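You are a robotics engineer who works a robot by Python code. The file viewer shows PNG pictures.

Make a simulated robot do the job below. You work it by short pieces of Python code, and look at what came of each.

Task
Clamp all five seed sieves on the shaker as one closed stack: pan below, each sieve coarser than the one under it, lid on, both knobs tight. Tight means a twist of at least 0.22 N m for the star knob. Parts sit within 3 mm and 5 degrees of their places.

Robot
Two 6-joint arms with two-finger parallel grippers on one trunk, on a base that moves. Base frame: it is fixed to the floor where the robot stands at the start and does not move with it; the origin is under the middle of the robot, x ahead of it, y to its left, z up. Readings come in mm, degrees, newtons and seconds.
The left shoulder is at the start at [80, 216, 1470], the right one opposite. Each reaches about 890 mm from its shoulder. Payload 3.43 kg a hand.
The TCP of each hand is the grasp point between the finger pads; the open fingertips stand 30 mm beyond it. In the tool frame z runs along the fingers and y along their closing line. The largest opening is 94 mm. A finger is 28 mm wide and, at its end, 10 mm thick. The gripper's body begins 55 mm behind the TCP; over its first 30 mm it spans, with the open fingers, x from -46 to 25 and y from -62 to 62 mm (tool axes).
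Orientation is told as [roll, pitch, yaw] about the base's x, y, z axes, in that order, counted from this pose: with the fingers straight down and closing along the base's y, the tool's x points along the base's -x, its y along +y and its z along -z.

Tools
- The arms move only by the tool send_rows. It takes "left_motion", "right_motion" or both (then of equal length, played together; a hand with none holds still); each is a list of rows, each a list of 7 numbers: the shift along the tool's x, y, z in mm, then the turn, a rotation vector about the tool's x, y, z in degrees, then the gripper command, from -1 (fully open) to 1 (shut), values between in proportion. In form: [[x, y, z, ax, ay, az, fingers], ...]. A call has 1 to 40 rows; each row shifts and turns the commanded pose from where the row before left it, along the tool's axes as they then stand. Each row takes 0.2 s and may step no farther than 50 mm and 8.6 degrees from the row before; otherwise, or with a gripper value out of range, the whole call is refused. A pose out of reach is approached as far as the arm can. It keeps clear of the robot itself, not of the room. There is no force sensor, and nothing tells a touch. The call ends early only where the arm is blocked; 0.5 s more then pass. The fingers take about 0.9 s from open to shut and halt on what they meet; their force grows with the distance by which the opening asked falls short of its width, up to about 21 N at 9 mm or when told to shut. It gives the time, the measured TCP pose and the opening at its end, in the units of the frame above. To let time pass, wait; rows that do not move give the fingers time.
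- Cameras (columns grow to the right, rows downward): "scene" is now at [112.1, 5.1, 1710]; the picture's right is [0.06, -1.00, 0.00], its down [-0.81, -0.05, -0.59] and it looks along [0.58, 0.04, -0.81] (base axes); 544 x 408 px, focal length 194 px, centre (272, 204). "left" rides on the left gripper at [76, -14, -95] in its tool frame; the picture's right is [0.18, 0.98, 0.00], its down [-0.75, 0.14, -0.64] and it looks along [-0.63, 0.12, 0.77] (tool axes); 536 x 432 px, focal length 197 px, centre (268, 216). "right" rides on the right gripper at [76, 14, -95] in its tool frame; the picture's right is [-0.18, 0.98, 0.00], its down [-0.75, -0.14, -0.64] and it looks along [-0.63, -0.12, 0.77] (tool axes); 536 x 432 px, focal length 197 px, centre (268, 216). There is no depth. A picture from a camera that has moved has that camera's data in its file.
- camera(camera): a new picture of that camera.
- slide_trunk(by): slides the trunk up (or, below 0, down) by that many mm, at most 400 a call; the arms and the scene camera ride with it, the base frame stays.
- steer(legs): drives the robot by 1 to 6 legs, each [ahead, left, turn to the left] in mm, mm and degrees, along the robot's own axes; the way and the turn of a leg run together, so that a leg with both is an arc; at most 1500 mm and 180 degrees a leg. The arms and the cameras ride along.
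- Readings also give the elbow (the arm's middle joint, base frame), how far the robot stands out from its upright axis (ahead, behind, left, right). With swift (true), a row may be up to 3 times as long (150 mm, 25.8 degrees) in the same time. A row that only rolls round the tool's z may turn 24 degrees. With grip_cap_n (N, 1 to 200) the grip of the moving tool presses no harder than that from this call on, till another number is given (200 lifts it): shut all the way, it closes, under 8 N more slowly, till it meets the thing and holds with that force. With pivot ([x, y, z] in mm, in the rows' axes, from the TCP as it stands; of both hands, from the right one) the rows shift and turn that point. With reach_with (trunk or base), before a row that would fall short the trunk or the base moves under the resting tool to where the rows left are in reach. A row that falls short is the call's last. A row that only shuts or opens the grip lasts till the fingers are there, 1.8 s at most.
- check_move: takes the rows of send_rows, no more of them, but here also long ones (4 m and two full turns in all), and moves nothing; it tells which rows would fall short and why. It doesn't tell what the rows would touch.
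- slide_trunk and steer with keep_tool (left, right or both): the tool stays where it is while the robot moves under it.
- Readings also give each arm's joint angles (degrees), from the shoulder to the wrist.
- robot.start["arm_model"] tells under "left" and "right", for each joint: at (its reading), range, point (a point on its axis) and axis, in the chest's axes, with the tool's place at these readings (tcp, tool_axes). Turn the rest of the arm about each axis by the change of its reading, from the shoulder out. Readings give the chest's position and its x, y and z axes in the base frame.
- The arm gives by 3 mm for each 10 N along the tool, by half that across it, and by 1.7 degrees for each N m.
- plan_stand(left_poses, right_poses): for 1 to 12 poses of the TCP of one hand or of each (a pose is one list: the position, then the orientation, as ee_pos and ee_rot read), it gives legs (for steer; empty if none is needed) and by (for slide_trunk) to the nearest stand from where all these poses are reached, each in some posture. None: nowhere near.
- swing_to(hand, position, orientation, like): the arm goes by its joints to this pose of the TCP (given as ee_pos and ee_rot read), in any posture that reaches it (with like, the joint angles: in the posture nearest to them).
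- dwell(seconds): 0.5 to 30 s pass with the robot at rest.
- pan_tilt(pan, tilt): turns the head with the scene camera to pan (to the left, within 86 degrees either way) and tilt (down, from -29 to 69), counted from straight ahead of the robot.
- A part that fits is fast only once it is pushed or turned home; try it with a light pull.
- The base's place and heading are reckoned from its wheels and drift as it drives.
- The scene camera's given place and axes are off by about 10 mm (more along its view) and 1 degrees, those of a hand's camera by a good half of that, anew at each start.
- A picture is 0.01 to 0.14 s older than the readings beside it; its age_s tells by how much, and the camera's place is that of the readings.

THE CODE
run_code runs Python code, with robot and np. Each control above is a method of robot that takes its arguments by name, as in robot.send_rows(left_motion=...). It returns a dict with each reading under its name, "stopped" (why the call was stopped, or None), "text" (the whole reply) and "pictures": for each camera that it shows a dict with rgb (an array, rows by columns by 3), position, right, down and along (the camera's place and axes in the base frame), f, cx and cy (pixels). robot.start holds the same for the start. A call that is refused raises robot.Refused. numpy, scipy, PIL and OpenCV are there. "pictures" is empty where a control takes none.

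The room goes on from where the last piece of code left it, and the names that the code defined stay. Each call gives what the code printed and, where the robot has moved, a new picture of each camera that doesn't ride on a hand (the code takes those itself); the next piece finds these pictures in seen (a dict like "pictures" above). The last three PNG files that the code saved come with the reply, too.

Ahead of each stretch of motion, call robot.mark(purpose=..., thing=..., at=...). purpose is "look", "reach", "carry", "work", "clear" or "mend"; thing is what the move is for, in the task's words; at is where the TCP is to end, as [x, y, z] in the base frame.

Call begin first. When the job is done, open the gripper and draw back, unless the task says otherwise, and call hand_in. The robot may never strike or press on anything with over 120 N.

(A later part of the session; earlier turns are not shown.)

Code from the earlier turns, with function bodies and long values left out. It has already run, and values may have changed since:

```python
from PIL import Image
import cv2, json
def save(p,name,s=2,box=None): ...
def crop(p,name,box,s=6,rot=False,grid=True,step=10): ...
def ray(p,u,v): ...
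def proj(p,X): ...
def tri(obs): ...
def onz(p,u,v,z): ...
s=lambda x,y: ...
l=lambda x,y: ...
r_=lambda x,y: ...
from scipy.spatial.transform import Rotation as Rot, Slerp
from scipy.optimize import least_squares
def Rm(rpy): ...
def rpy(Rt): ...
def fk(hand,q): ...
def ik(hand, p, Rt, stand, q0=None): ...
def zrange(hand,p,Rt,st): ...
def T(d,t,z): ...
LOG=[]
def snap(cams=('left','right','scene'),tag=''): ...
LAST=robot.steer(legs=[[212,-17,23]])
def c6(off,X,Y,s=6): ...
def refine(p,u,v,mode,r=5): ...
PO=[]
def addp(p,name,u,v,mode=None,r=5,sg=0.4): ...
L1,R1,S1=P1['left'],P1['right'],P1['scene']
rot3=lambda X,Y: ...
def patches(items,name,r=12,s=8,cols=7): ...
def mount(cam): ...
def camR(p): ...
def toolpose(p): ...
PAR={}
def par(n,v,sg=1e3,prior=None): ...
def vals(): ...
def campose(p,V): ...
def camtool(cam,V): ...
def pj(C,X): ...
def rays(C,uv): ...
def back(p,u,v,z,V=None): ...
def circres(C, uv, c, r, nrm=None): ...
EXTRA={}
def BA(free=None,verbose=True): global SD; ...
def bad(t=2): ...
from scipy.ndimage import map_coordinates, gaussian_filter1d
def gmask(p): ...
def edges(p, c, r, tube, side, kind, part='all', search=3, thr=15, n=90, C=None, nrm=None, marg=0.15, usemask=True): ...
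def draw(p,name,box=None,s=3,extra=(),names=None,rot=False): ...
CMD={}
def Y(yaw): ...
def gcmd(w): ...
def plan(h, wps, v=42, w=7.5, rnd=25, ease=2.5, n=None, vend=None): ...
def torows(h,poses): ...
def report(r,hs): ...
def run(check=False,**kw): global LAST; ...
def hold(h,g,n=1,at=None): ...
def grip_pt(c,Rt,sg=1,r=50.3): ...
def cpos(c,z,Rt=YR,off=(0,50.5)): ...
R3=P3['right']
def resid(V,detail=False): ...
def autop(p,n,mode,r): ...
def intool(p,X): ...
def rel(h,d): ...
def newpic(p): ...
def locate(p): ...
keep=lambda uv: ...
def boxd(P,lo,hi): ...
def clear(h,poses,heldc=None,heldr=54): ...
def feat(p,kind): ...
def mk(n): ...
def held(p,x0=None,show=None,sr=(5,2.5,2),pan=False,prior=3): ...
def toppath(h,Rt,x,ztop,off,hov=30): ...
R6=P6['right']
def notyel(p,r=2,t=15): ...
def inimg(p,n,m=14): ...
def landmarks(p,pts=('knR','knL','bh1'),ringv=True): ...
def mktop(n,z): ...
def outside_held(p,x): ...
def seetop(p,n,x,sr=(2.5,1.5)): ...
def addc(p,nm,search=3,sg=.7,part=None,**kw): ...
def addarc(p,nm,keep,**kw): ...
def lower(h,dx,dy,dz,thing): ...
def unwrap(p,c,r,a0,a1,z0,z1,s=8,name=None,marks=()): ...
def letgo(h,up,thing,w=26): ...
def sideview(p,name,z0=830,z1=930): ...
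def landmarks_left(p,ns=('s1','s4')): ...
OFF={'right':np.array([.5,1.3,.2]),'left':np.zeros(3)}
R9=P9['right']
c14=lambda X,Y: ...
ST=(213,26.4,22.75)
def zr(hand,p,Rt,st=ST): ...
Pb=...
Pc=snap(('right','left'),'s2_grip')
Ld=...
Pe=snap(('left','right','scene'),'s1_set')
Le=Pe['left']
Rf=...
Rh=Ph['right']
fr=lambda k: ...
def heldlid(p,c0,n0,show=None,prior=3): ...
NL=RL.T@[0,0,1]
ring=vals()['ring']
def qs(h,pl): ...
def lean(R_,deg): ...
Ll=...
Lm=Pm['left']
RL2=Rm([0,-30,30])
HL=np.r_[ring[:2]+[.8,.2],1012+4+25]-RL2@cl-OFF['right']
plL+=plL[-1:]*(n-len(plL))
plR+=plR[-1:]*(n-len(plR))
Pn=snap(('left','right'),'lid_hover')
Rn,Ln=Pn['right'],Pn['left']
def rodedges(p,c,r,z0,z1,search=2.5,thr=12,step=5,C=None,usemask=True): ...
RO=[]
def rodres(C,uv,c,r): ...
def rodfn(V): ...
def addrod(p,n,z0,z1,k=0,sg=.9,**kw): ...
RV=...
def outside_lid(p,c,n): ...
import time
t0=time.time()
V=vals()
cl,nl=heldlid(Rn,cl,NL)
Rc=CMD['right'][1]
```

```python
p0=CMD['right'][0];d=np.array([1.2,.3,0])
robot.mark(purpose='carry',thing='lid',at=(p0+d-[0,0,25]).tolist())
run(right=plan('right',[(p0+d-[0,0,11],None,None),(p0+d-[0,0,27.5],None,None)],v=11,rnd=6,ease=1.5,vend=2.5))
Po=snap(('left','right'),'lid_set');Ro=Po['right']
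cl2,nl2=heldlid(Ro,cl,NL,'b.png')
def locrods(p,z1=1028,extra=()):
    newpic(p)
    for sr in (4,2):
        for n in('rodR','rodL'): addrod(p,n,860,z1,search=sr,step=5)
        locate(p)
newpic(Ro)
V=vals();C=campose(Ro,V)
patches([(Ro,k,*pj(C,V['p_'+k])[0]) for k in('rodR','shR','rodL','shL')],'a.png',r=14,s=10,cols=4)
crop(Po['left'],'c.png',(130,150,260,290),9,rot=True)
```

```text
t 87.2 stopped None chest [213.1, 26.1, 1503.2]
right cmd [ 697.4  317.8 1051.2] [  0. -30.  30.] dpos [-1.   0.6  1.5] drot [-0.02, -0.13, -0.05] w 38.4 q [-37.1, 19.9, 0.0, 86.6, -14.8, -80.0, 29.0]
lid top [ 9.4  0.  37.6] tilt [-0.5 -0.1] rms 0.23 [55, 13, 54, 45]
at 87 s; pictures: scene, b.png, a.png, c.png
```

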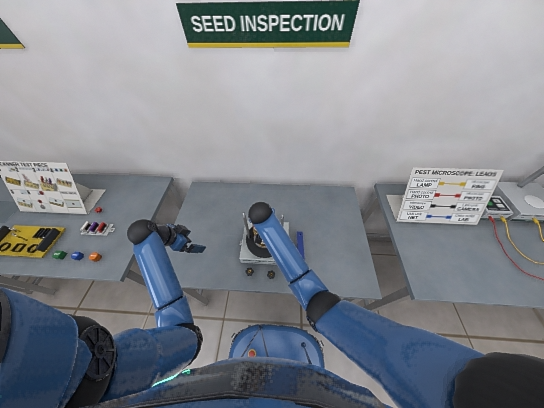

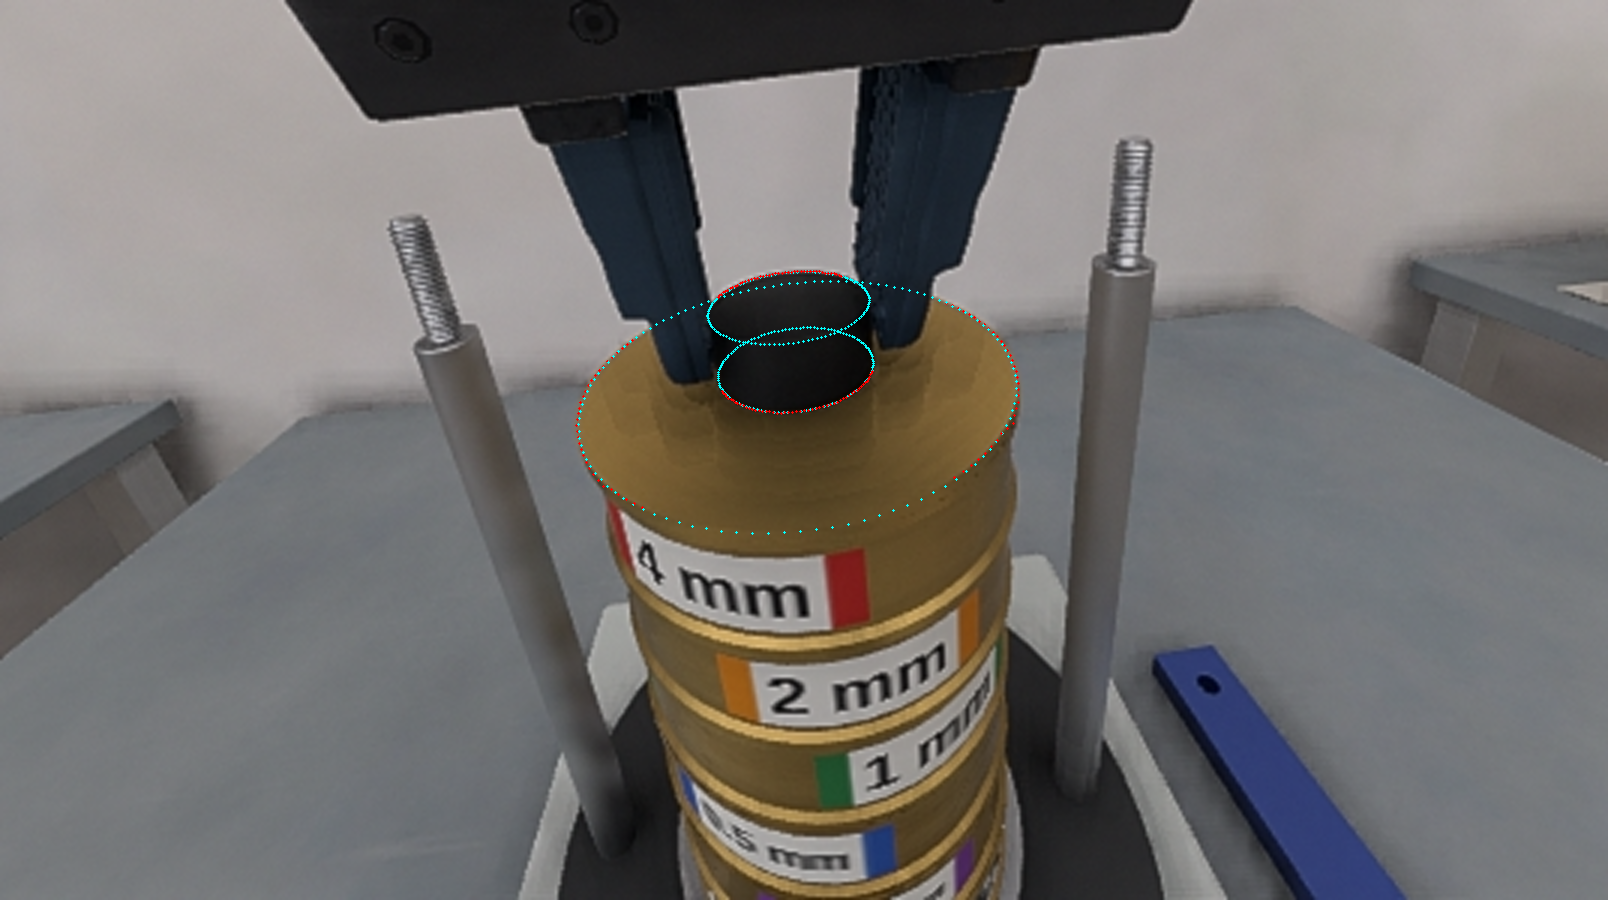

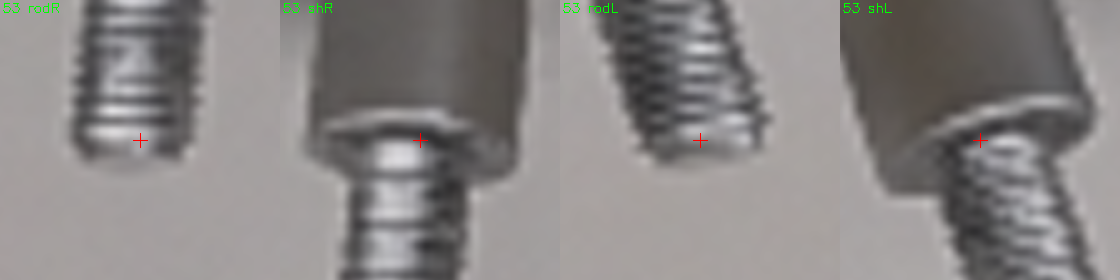

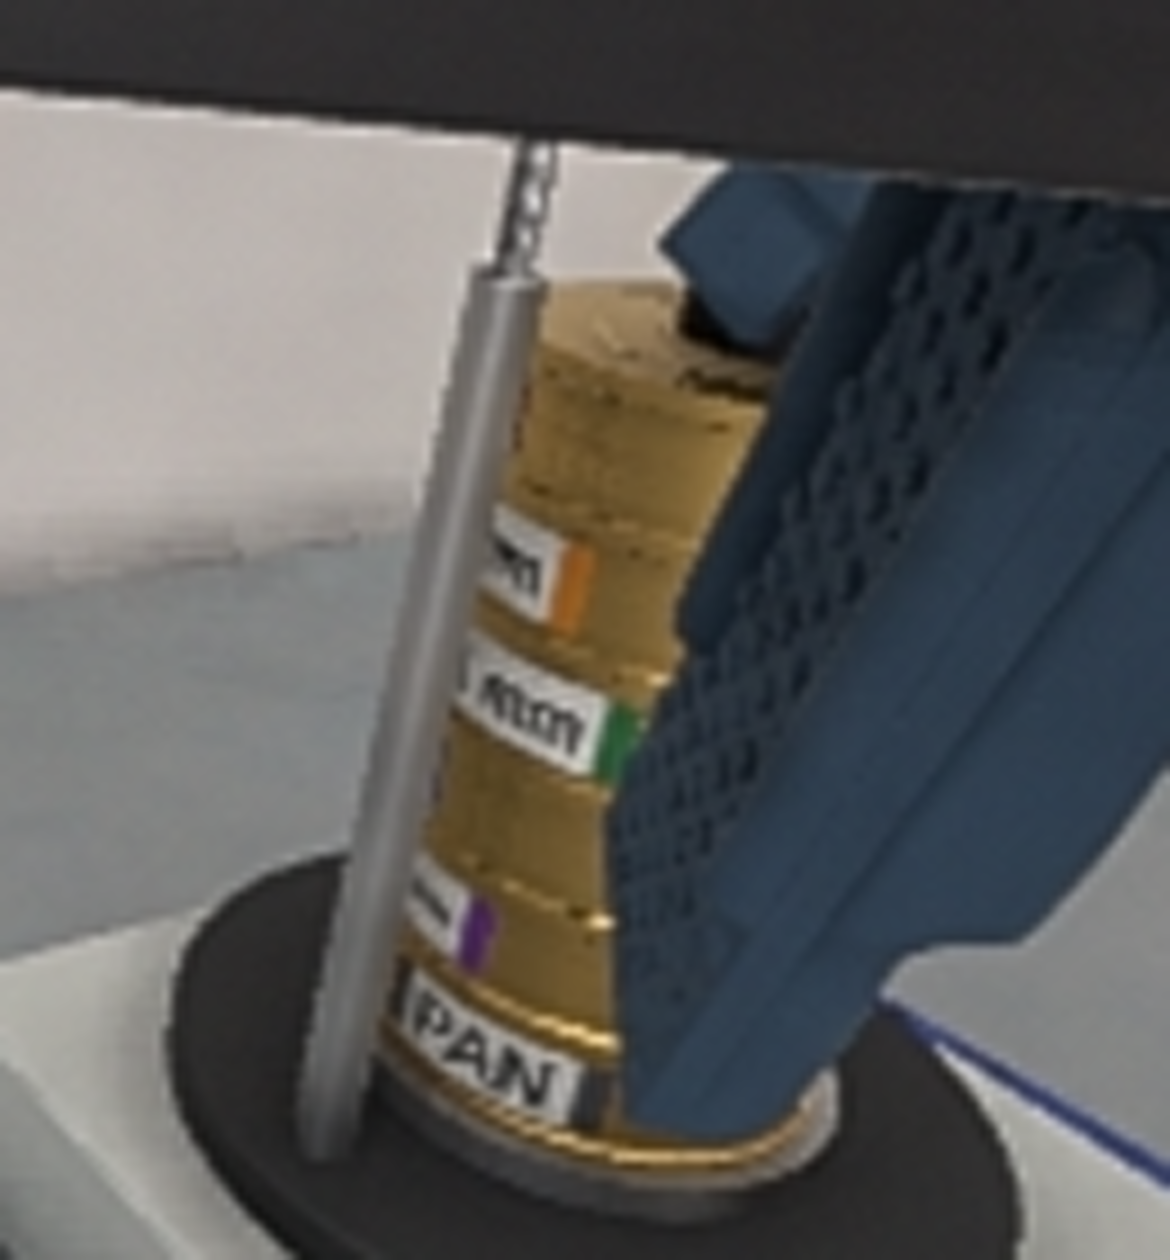

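```python
V=vals();C=campose(Ro,V)
for k,d in dict(rodR=(-.9,1.5),shR=(-.7,1.4),rodL=(.8,1.3),shL=(.8,1.)).items(): addp(Ro,k,*(pj(C,V['p_'+k])[0]+d),sg=.5)
autop(Ro,'bh2','hole',7);addarc(Ro,'plat_d',notyel(Ro),thr=35,search=3,marg=.05);locrods(Ro)
def toworld(p,x):
    V=vals();C=campose(p,V);Ct=camtool(p['cam'],V);return C[1]@(Ct[1].T@(np.array(x)-Ct[0]))+C[0]
LIDC=toworld(Ro,cl2);print('lid',LIDC,(V['p_rodR']+V['p_rodL'])/2)
def ortho(p,c,u,z,half=(110,30),s=6):
    v=np.array([-u[1],u[0],0]);A,B=np.meshgrid(np.arange(-half[0],half[0],1/s),np.arange(half[1],-half[1],-1/s))
    X=np.r_[c[:2],z]+A.reshape(-1,1)*u+B.reshape(-1,1)*v;U=pj(campose(p,vals()),X).reshape(*A.shape,2).astype(np.float32)
    im=cv2.remap(p['rgb'],U[...,0],U[...,1],cv2.INTER_CUBIC)
    for a in range(-half[0]//10*10+10,half[0],10): x=int((a+half[0])*s);cv2.line(im,(x,0),(x,8),(255,255,0),1);cv2.putText(im,str(a),(x-10,20),0,.35,(255,255,0),1)
    for b in range(-half[1]//10*10+10,half[1],10): y=int((half[1]-b)*s);cv2.line(im,(0,y),(8,y),(255,255,0),1);cv2.putText(im,str(b),(10,y+4),0,.35,(255,255,0),1)
    return im
bc=(V['p_bh1']+V['p_bh2'])/2;bu=V['p_bh2']-V['p_bh1'];bu/=np.linalg.norm(bu);print(bc,np.degrees(np.arctan2(bu[1],bu[0])))
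Image.fromarray(np.vstack([ortho(p,bc,bu,bc[2]) for p in (R1,Pe['right'],Pb['right'],Pc['right'])])).save('a.png')
crop(Pc['right'],'b.png',(0,0,170,70),8)
crop(Ln,'c.png',(90,45,190,125),12,rot=True)
YB=Y(25.4)
for c in (1503,1465): print(c,ik('right',np.r_[bc[:2],792],YB,(*ST,c)),ik('right',np.r_[ring[:2],1108],Y(113.3),(*ST,c)),ik('right',np.r_[V['p_knL'][:2],793],Y(50),(*ST,c)))
```

```text
bh2 [-1.1 -0.3]
pic corr [0.56, 0.2, -1.23, 0.07, -0.04, 0.05] [0.24, 0.3, 0.24, 0.05, 0.07, 0.09]
pic corr [0.56, 0.22, -1.25, 0.07, -0.04, 0.05] [0.24, 0.3, 0.24, 0.05, 0.07, 0.09]
lid [ 705.7  324.  1015.1] [ 705.8  324.2 1063.2]
[760.5 146.2 774.2] 25.45380531703371
1503 (array([-13.6,  37.7,   0. ,  12.5,   0. , -48.9,  11. ]), np.float64(15.556234015134146)) (array([ -31.4,   39.9,    0. ,   68.2,    0. , -108.2,  -59.2]), np.float64(9.317184949494574e-14)) (array([-47.7,  38.2,   0. ,  12.5,   0. , -49. ,  20.4]), np.float64(20.983016778704204))
1465 (array([-13.6,  31.1,   0. ,  31.9,   0. , -63. ,  11. ]), np.float64(3.2372594402433574e-13)) (array([ -31.4,   41.7,    0. ,   72. ,    0. , -113.7,  -59.2]), np.float64(8.504429395950887e-11)) (array([-47.7,  35.4,   0. ,  24. ,   0. , -59.4,  20.4]), np.float64(3.415888924029046e-13))
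at 87 s; pictures: a.png, b.png, c.png
```

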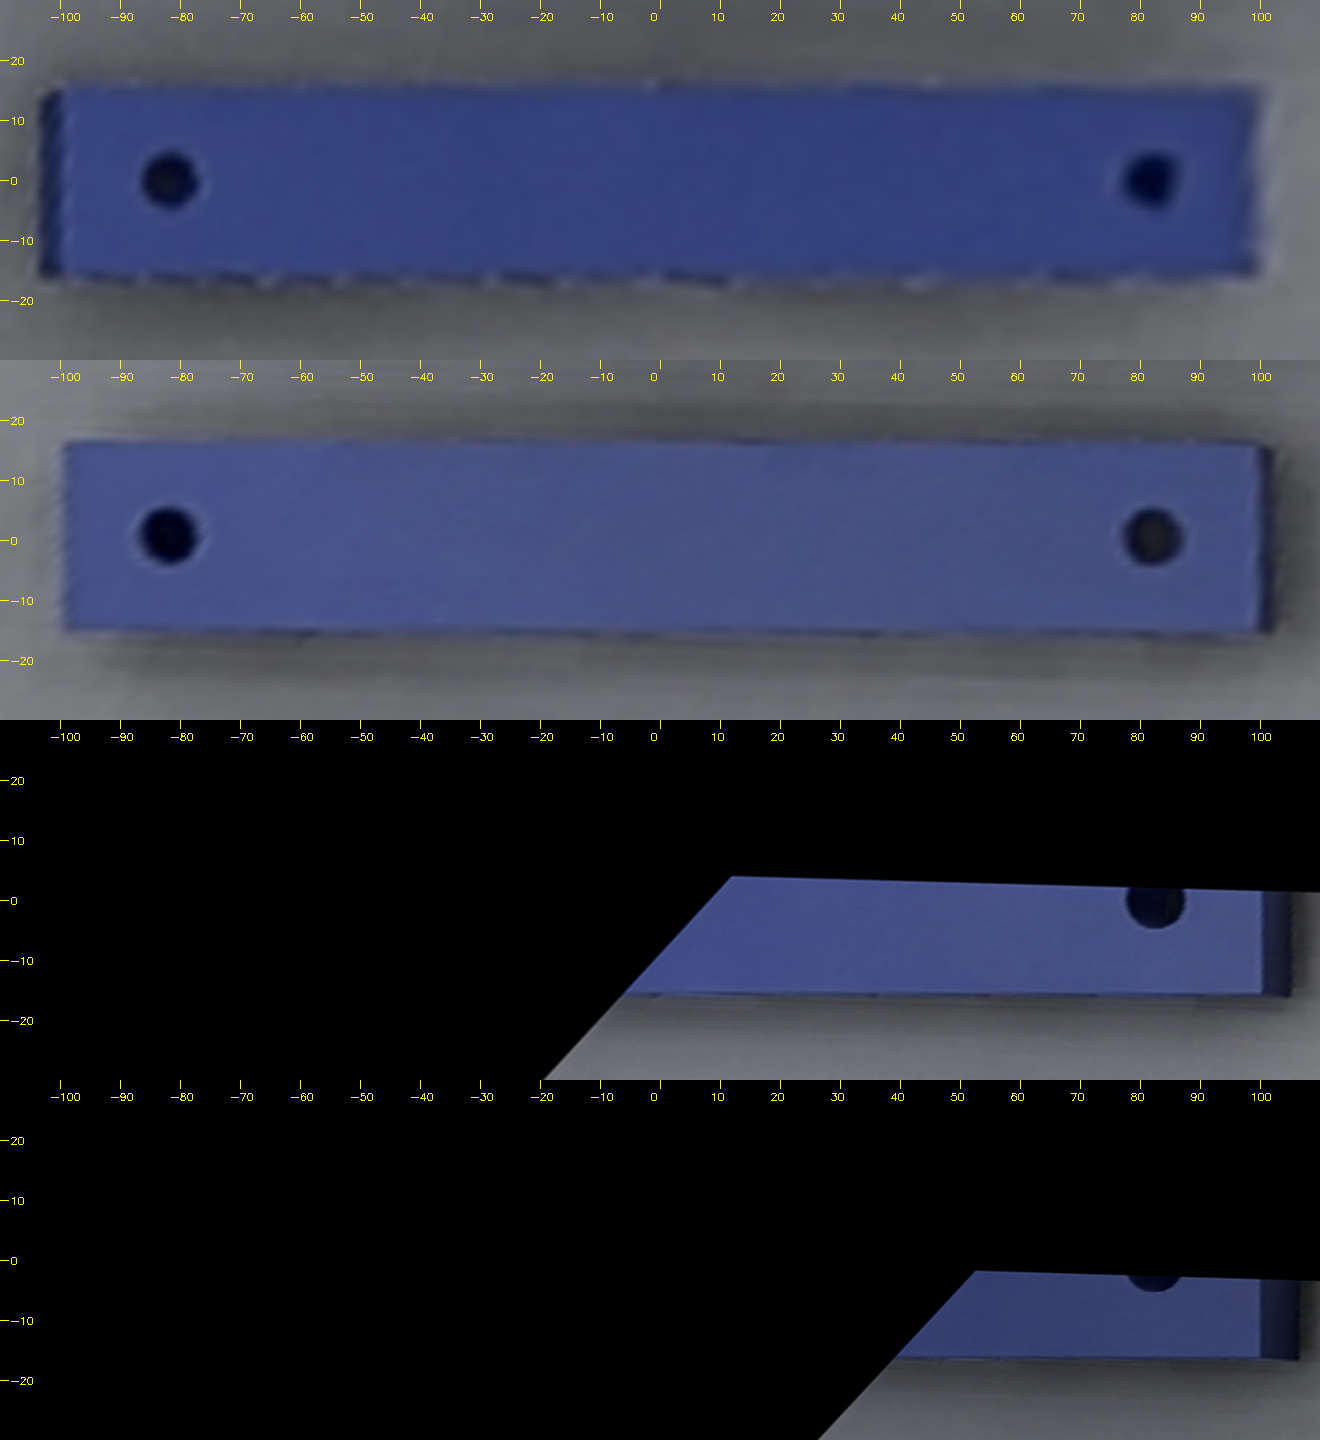

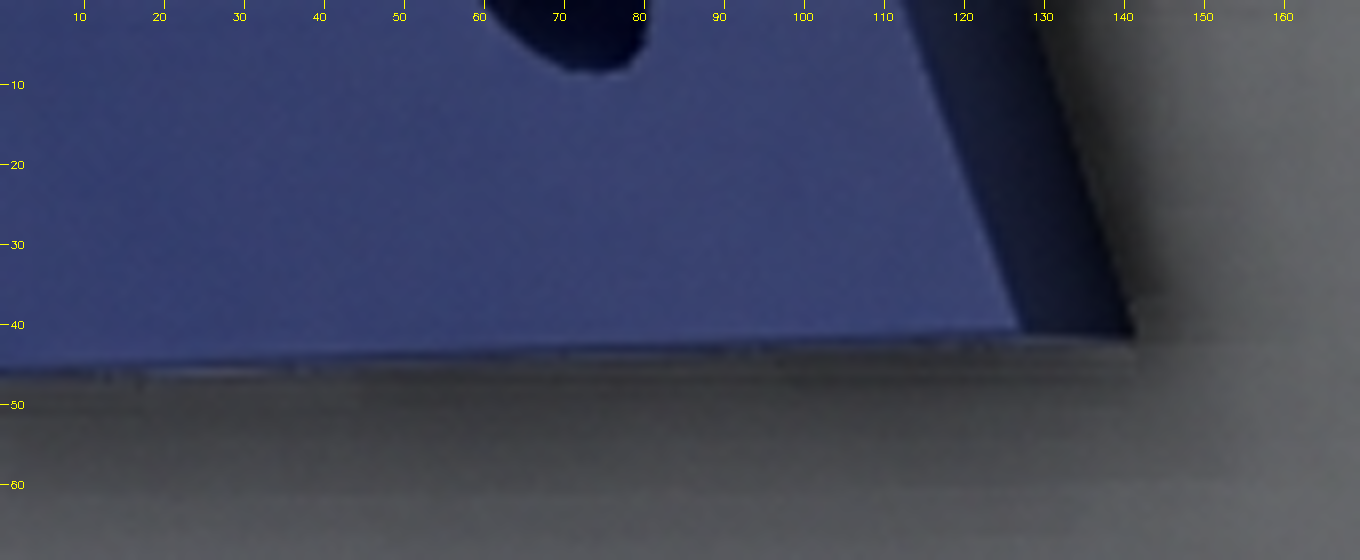

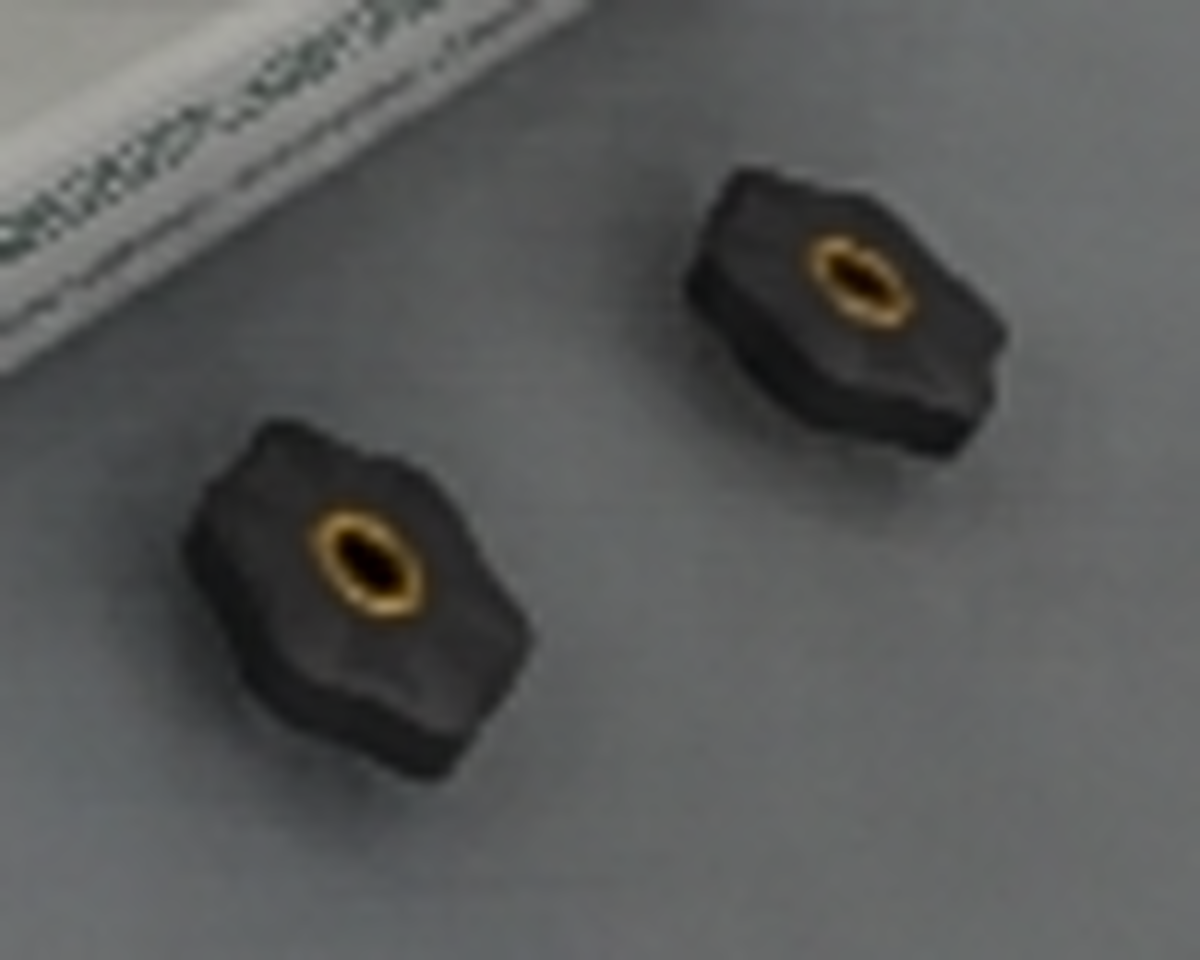

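```python
for p,e in ((Pc['right'],(100,106.7)),(Pb['right'],(100.2,105)),(R1,(-99.7,-103.5))):
    C=campose(p,vals());a=(C[0]-bc)@bu;h=C[0][2]-bc[2];f_=(e[1]-e[0])/(a-e[0]);print('thickness',round(f_*h/(1-f_),1))
p0=CMD['right'][0]+[0,0,1.5]
robot.mark(purpose='clear',thing='lid',at=(p0+[0,0,35]).tolist())
run(right=[(p0,RL2,60)]*2)
OFF['right']=np.array([1,.8,-.5])
GB=np.r_[bc[:2],795]-OFF['right']
pl=plan('right',[(p0+[0,0,32],RL2,60),(T(690,-10,1088),Rm([0,-27,29]),60),(T(690,-150,1040),Rm([0,-15,27]),56),(GB+[0,0,160],YB,52),(GB+[0,0,38+36],YB,50)],rnd=45)
clear('right',pl);print([np.round(q[0]-p0) for q in pl[:4]])
a=robot.check_move(right_motion=torows('right',pl))['text'];print(a)
if 'every row' in a:
    robot.mark(purpose='reach',thing='clamp bar',at=GB.tolist())
    run(right=pl)
    z0=LAST['chest position'][2];LAST=robot.slide_trunk(by=-38,keep_tool='left');print(LAST['text'])
    CMD['right']=(CMD['right'][0]+[0,0,-38],CMD['right'][1]);report(LAST,['left','right'])
    Pp=snap(('left','right'),'bar_above');Rp=Pp['right']
    draw(Rp,'a.png',rot=True,names=[],extra=[(vals()['p_'+k],5) for k in('bh1','bh2')])
    crop(Pp['left'],'c.png',(130,150,260,290),9,rot=True)
```

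```text
thickness 14.0
thickness 13.5
thickness 12.2
t 88.2 stopped None chest [213.2, 26.0, 1503.1]
right cmd [ 697.4  317.8 1052.7] [  0. -30.  30.] dpos [ 2.   0.4 -0.2] drot [-0.15, 0.26, 0.0] w 59.6 q [-36.9, 20.2, 0.0, 86.4, -14.5, -80.5, 28.8]
rod clearance {'body': 29, 'upper': 37, 'fing': 18, 'cam': 98}
[array([-1., -1.,  8.]), array([-10., -10.,  27.]), array([-37., -38.,  34.]), array([-49., -74.,  29.])]
every row is in reach
t 91.3 stopped None chest [213.4, 26.2, 1503.1]
right cmd [759.5 145.4 869.5] [ 0.   0.  25.4] dpos [-0.9  1.   0.4] drot [0.23, 0.22, 0.1] w 50.5 q [-13.7, 24.9, 0.0, 50.7, 0.3, -75.6, 11.0]
time_s: 92.6
left_ee_pos: [477.2, 518.7, 1051.7]
left_ee_rot: [-0.4, -24.7, -14.8]
left_width: 93.9
left_joint angles: [33.4, 2.4, 0.0, 118.5, 25.1, -110.6, -59.9]
left_elbow: [230.6, 298.8, 1110.0]
right_ee_pos: [759.6, 147.7, 832.8]
right_ee_rot: [0.3, 0.0, 25.5]
right_width: 50.5
right_joint angles: [-13.7, 25.2, 0.0, 49.8, 0.3, -75.0, 11.0]
right_elbow: [521.6, -30.7, 1154.7]
trunk travel left (down, up): [-798.0, 42.0]
robot x, y, heading: [209.8, 24.5, 22.6]
stands out: [598.0, 402.0, 463.0, 351.0]
chest position: [211.2, 26.4, 1468.0]
chest axes: [[0.9223, 0.3865, 0.0], [-0.3865, 0.9223, 0.0], [0.0, 0.0, 1.0]]
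head pan, tilt: [3.5, 54.1]
t 92.6 stopped None chest [211.2, 26.4, 1468.0]
left cmd [ 475.8  517.  1050. ] [  0. -25. -15.] dpos [1.4 1.7 1.7] drot [-0.27, 0.38, 0.03] w 93.9 q [33.4, 2.4, 0.0, 118.5, 25.1, -110.6, -59.9]
right cmd [759.5 145.4 831.5] [ 0.   0.  25.4] dpos [0.1 2.3 1.3] drot [0.27, 0.13, 0.1] w 50.5 q [-13.7, 25.2, 0.0, 49.8, 0.3, -75.0, 11.0]
at 93 s; pictures: scene, a.png, c.png
```

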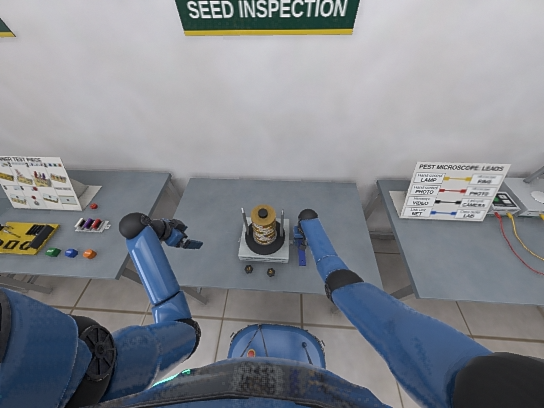

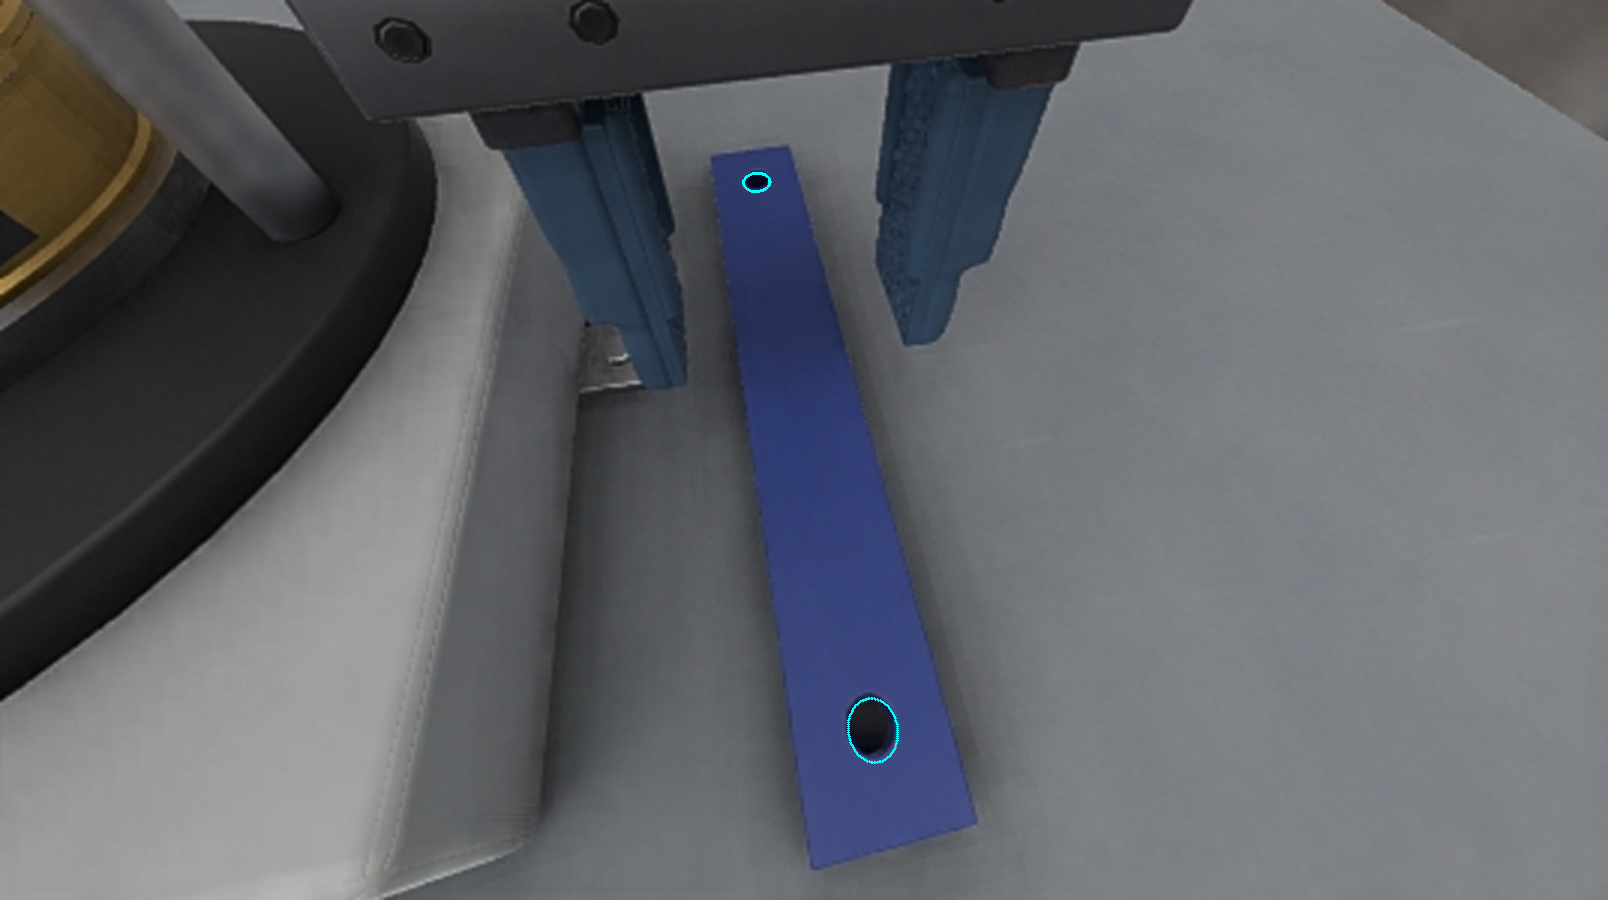

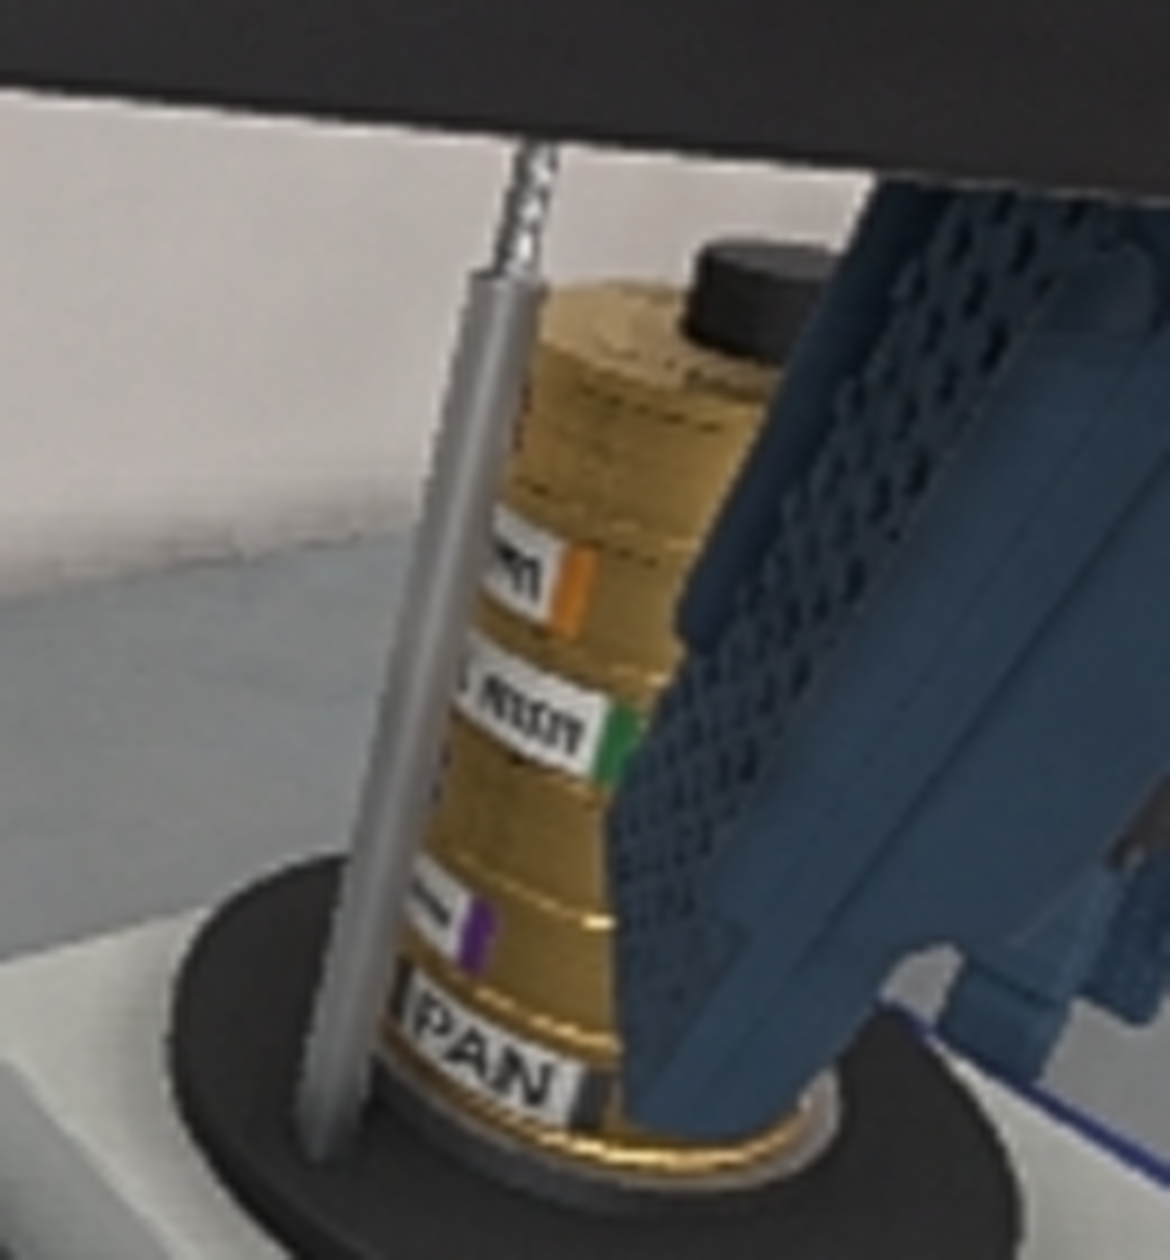

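```python
_feat2=feat
def feat(p,kind):
    if kind=='br':
        im=p['rgb'].astype(float);return im[...,2]-im[...,0]
    if kind=='nb': return -p['rgb'][...,2].astype(float)
    return _feat2(p,kind)
def lineedges(p,C,A,B,out,kind='br',search=3,thr=15,n=30,usemask=True):
    F=feat(p,kind);M=gmask(p);H,W=F.shape;ss=np.arange(-search-2,search+2.01,.25);res=[]
    for t in np.linspace(.06,.94,n):
        X=A+(B-A)*t;U=pj(C,X)[0];Tn=pj(C,X+(B-A)*.001)[0]-U;Tn/=np.linalg.norm(Tn);N=np.array([Tn[1],-Tn[0]]);N*=np.sign(N@(pj(C,X+out*.1)[0]-U));q=U+ss[:,None]*N
        if q[:,0].min()<3 or q[:,1].min()<3 or q[:,0].max()>W-4 or q[:,1].max()>H-4: continue
        if usemask and M[np.round(q[:,1]).astype(int),np.round(q[:,0]).astype(int)].any(): continue
        pr=np.mean([map_coordinates(F,[(q+k*Tn)[:,1],(q+k*Tn)[:,0]],order=1) for k in (-1.5,-.7,0,.7,1.5)],0)
        g=-gaussian_filter1d(pr,2.5,order=1);j=np.argmax(g[8:-8])+8
        if j<=8 or j>=len(g)-9 or pr[j-6]-pr[j+6]<thr: continue
        dj=.5*(g[j-1]-g[j+1])/(g[j-1]-2*g[j]+g[j+1]);res.append(U+(ss[j]+.25*dj)*N)
    return np.array(res).reshape(-1,2)
def barfit(p,x0,show=None,tiltsg=3.,sr=(5,2.5,2),tilt0=(0,0),zsg=100,W=16.):
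    # bar top face in the tool frame: centre, rotvec(deg); bar axis = x
    C=camtool(p['cam'],vals());x=np.array(x0,float)
    def geo(x): return x[:3],Rot.from_rotvec(x[3:],degrees=True).as_matrix()
    segs=[((-100,W),(100,W),(0,1)),((-100,-W),(100,-W),(0,-1)),((100,-W),(100,W),(1,0)),((-100,-W),(-100,W),(-1,0))]
    for s_ in sr:
        c,Q=geo(x);w=lambda a:c+Q@[a[0],a[1],0]
        E=[lineedges(p,C,w(a),w(b),Q@[o[0],o[1],0],search=s_,n=50 if o[1] else 14) for a,b,o in segs]
        Hs=[edges(p,w((hx,0)),5,0,1,'nb','all',s_,thr=20,C=C,nrm=-Q[:,2],n=30) for hx in (82,-82)]
        def f(x):
            c,Q=geo(x);w=lambda a:c+Q@[a[0],a[1],0];o=[]
            for uv,(a,b,_) in zip(E,segs):
                if len(uv): n=np.cross(w(a)-C[0],w(b)-C[0]);o.append(rays(C,uv)@n/np.linalg.norm(n)*197)
            for uv,hx in zip(Hs,(82,-82)):
                if len(uv): d,L_=circres(C,uv,w((hx,0)),5,-Q[:,2]);o.append(d*197/L_)
            return np.r_[np.concatenate(o),(x[3:5]-tilt0)/tiltsg*.3,(x[2]-x0[2])/zsg*.3]
        o=least_squares(f,x,loss='soft_l1',f_scale=.4);x=o.x
    c,Q=geo(x);print('bar',np.round(x,2).tolist(),'rms',round(np.sqrt((o.fun**2).mean()),2),[len(e) for e in E+Hs],'holes(bottom)',c+Q@[82,0,14],c+Q@[-82,0,14])
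    if show:
        s=3;im=cv2.resize(p['rgb'][:300],None,fx=s,fy=s,interpolation=cv2.INTER_CUBIC);w=lambda a:c+Q@[a[0],a[1],0]
        for a,b,_ in segs:
            for q in (pj(C,np.linspace(w(a),w(b),50))+.5)*s-.5: cv2.circle(im,(int(round(q[0])),int(round(q[1]))),1,(0,255,255),-1)
        for uv in E+Hs:
            for q in (uv+.5)*s-.5: cv2.circle(im,(int(round(q[0])),int(round(q[1]))),1,(255,0,0),-1)
        Image.fromarray(im[::-1,::-1]).save(show)
    return x
xb=barfit(Rp,np.r_[intool(Rp,bc),0,0,0],'a.png',tiltsg=.1)
g=rel('right',[xb[0],xb[1],xb[2]-19]);Rg=CMD['right'][1]@Rot.from_rotvec([0,0,xb[5]],degrees=True).as_matrix();print(g)
if abs(xb[2]-58)<4:
    run(right=plan('right',[(g,Rg,44)],v=20)+[(g,Rg,0)])
    Pq=snap(('right',),'bar_grip');xb=barfit(Pq['right'],[0,0,19,0,0,0],'b.png')
```

```text
bar [-1.21, -1.75, 59.04, -0.01, -0.06, -0.02] rms 0.2 [50, 50, 14, 14, 30, 30] holes(bottom) [80.8 -1.8 73.1] [-83.2  -1.7  73. ]
[761.3 144.4 791.5]
t 95.5 stopped None chest [212.3, 26.9, 1468.9]
right cmd [761.3 144.4 791.5] [ 0.   0.  25.4] dpos [ 0.4  0.4 -0.4] drot [0.18, 0.31, 0.08] w 31.7 q [-13.4, 32.4, 0.0, 28.9, 0.3, -61.4, 10.7]
bar [0.49, 0.02, 17.84, 0.13, -0.13, 0.0] rms 0.09 [19, 31, 0, 0, 30, 0] holes(bottom) [82.5 -0.  32. ] [-81.5  -0.   31.7]
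at 95 s; pictures: scene, a.png, b.png
```

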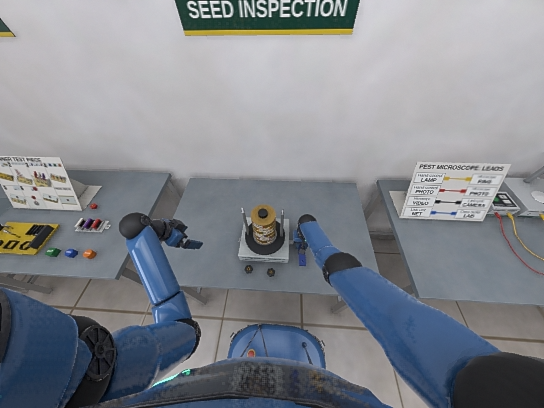

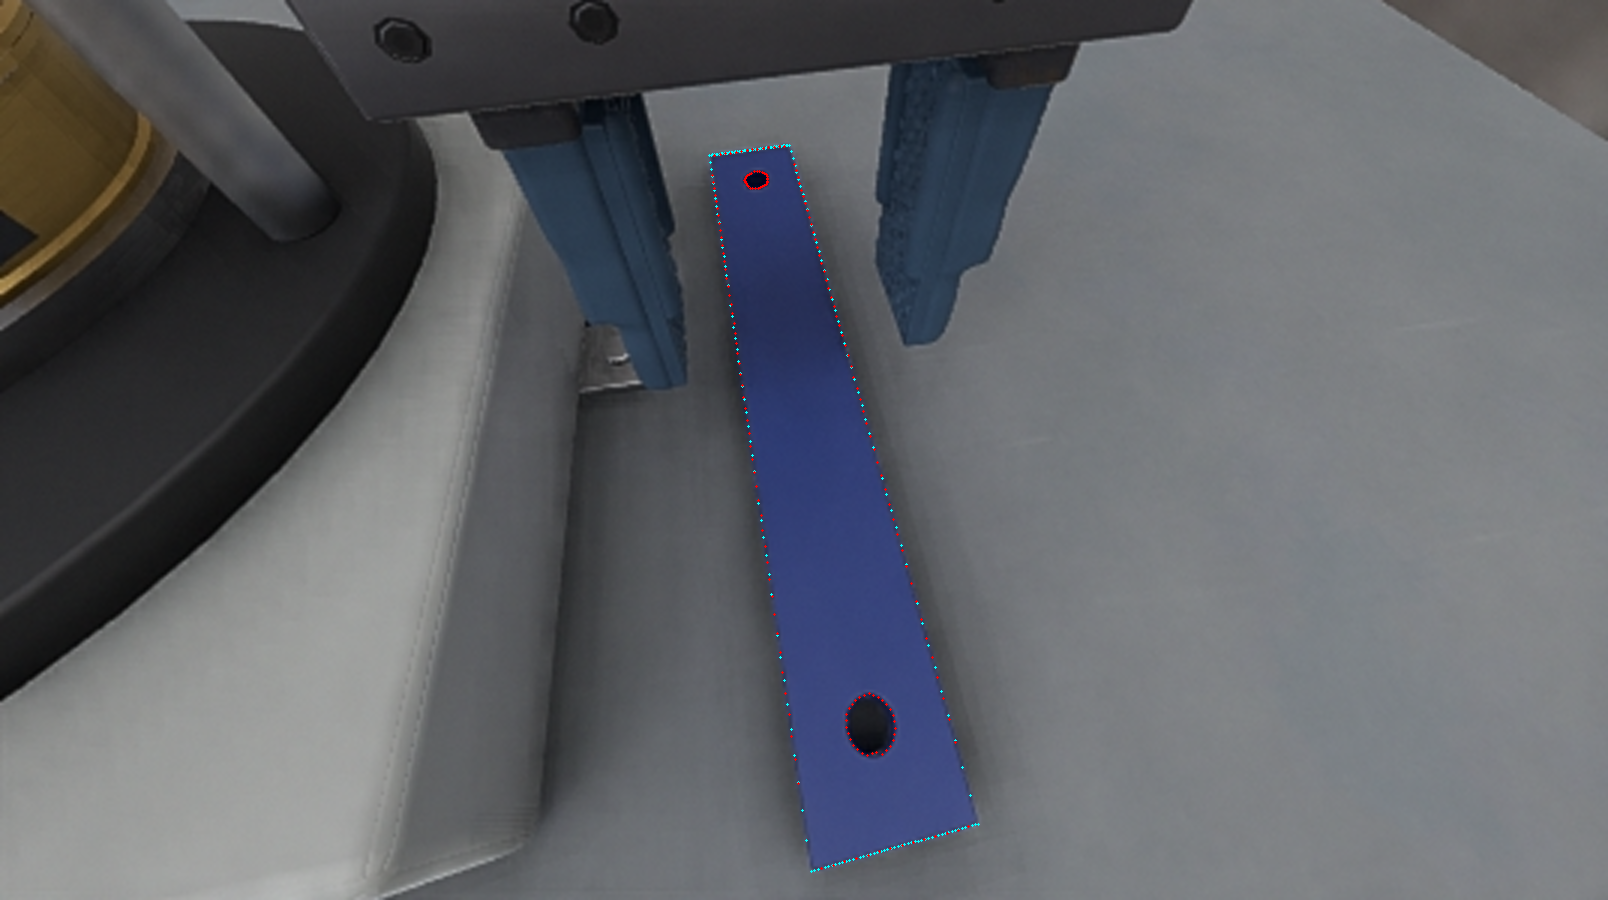

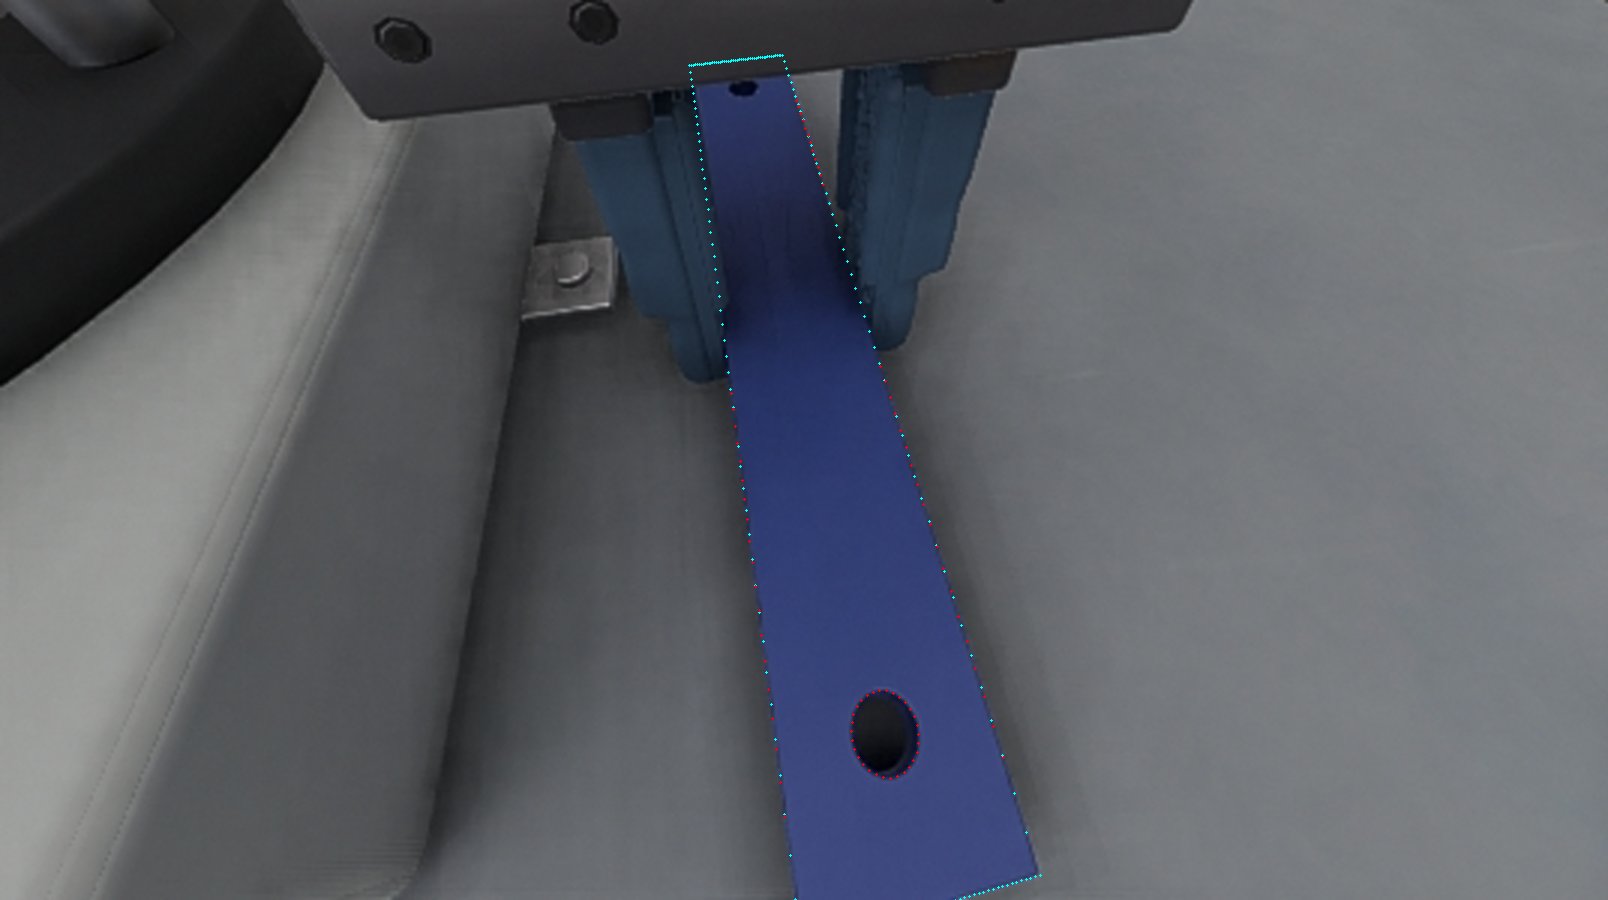

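```python
V=vals();rm=(V['p_rodR']+V['p_rodL'])/2;ru=V['p_rodL']-V['p_rodR'];ryaw=np.degrees(np.arctan2(ru[1],ru[0]));print(rm,ryaw)
YH=Y(ryaw);HB=rm+[0,0,7+31.9]-YH[:,0]*xb[0]-np.array([.5,.8,0])
def barclear(pl):
    zs=np.arange(835,1064,3.);rods=np.vstack([np.c_[np.tile(V['p_'+k][:2],(len(zs),1)),zs] for k in('rodR','rodL')]);o=[]
    ps=[(CMD['right'][0],CMD['right'][1],0)]+list(pl)
    for (p0,Ra,g),(p1,Rb,g1) in zip(ps[:-1],ps[1:]):
        m=1e9
        for t in (.25,.5,.75,1):
            p=p0+(p1-p0)*t;R_=Rot.from_rotvec(t*Rot.from_matrix(Rb@Ra.T).as_rotvec()).as_matrix()@Ra;P=(rods-p)@R_
            lo,hi=np.array([-100,-16,18]),np.array([100,16,32]);D=np.maximum(0,np.maximum(lo-P,P-hi));m=min(m,np.hypot(np.maximum(0,np.hypot(D[:,0],D[:,1])-7),D[:,2]).min())
        o.append(round(m))
    print('bar to rods',o)
p0=CMD['right'][0]
pl=plan('right',[(p0+[0,0,80],YB,0),(T(790,-195,1010),lean(Y(42),5),0),(T(805,-185,1112),lean(Y(62),9),0),(T(790,-70,1120),lean(Y(98),5),0),(HB+[0,0,12],lean(YH,1),0),(HB,YH,0)],rnd=40,vend=3.5,w=8)
barclear(pl);clear('right',pl);qs('right',pl[6:])
print(robot.check_move(right_motion=torows('right',pl))['text'])
```

```text
[ 705.8  324.2 1063.2] 113.33533167689797
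bar to rods [97, 86, 82, 83, 90, 98, 105, 102, 96, 78, 54, 34, 24, 22, 22, 19, 11, 7]
rod clearance {'body': 35, 'upper': 42, 'fing': 21, 'cam': 98}
[ 792. -193. 1022.] [ -10.   24.    0.   85.   -1. -104.  -12.] 0.0
[ 798. -190. 1062.] [ -10.   26.    0.   90.   -1. -109.  -20.] 0.0
[ 803. -185. 1099.] [ -11.   29.    0.   93.   -2. -113.  -27.] 0.0
[ 803. -167. 1113.] [ -13.   30.    0.   93.   -2. -115.  -33.] 0.0
[ 799. -143. 1115.] [ -15.   31.    0.   92.   -2. -115.  -38.] 2.2
[ 796. -118. 1117.] [ -18.   32.    0.   90.   -2. -115.  -43.] 4.3
[ 793.  -93. 1118.] [ -21.   33.    0.   88.   -2. -115.  -48.] 5.6
[ 789.  -65. 1119.] [ -23.   35.    0.   85.   -2. -115.  -53.] 5.6
[ 783.  -25. 1117.] [ -27.   37.    0.   80.   -1. -115.  -56.] 2.2
[ 778.    4. 1114.] [ -30.   40.    0.   76.   -1. -114.  -58.] 0.0
[ 776.   19. 1107.] [ -31.   41.    0.   73.   -0. -113.  -59.] 0.0
[ 776.   23. 1102.] [ -31.   41.    0.   71.    0. -112.  -59.] 0.0
right hand would fall short: row 11, 13 (row 11: joint 5 at its end (1 is at the shoulder); short by 12.0 mm and 4.0 degrees; another posture of the arm reaches the last pose; with reach_with the robot looks for a place from which the rows are in reach)
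at 95 s; pictures: scene
```

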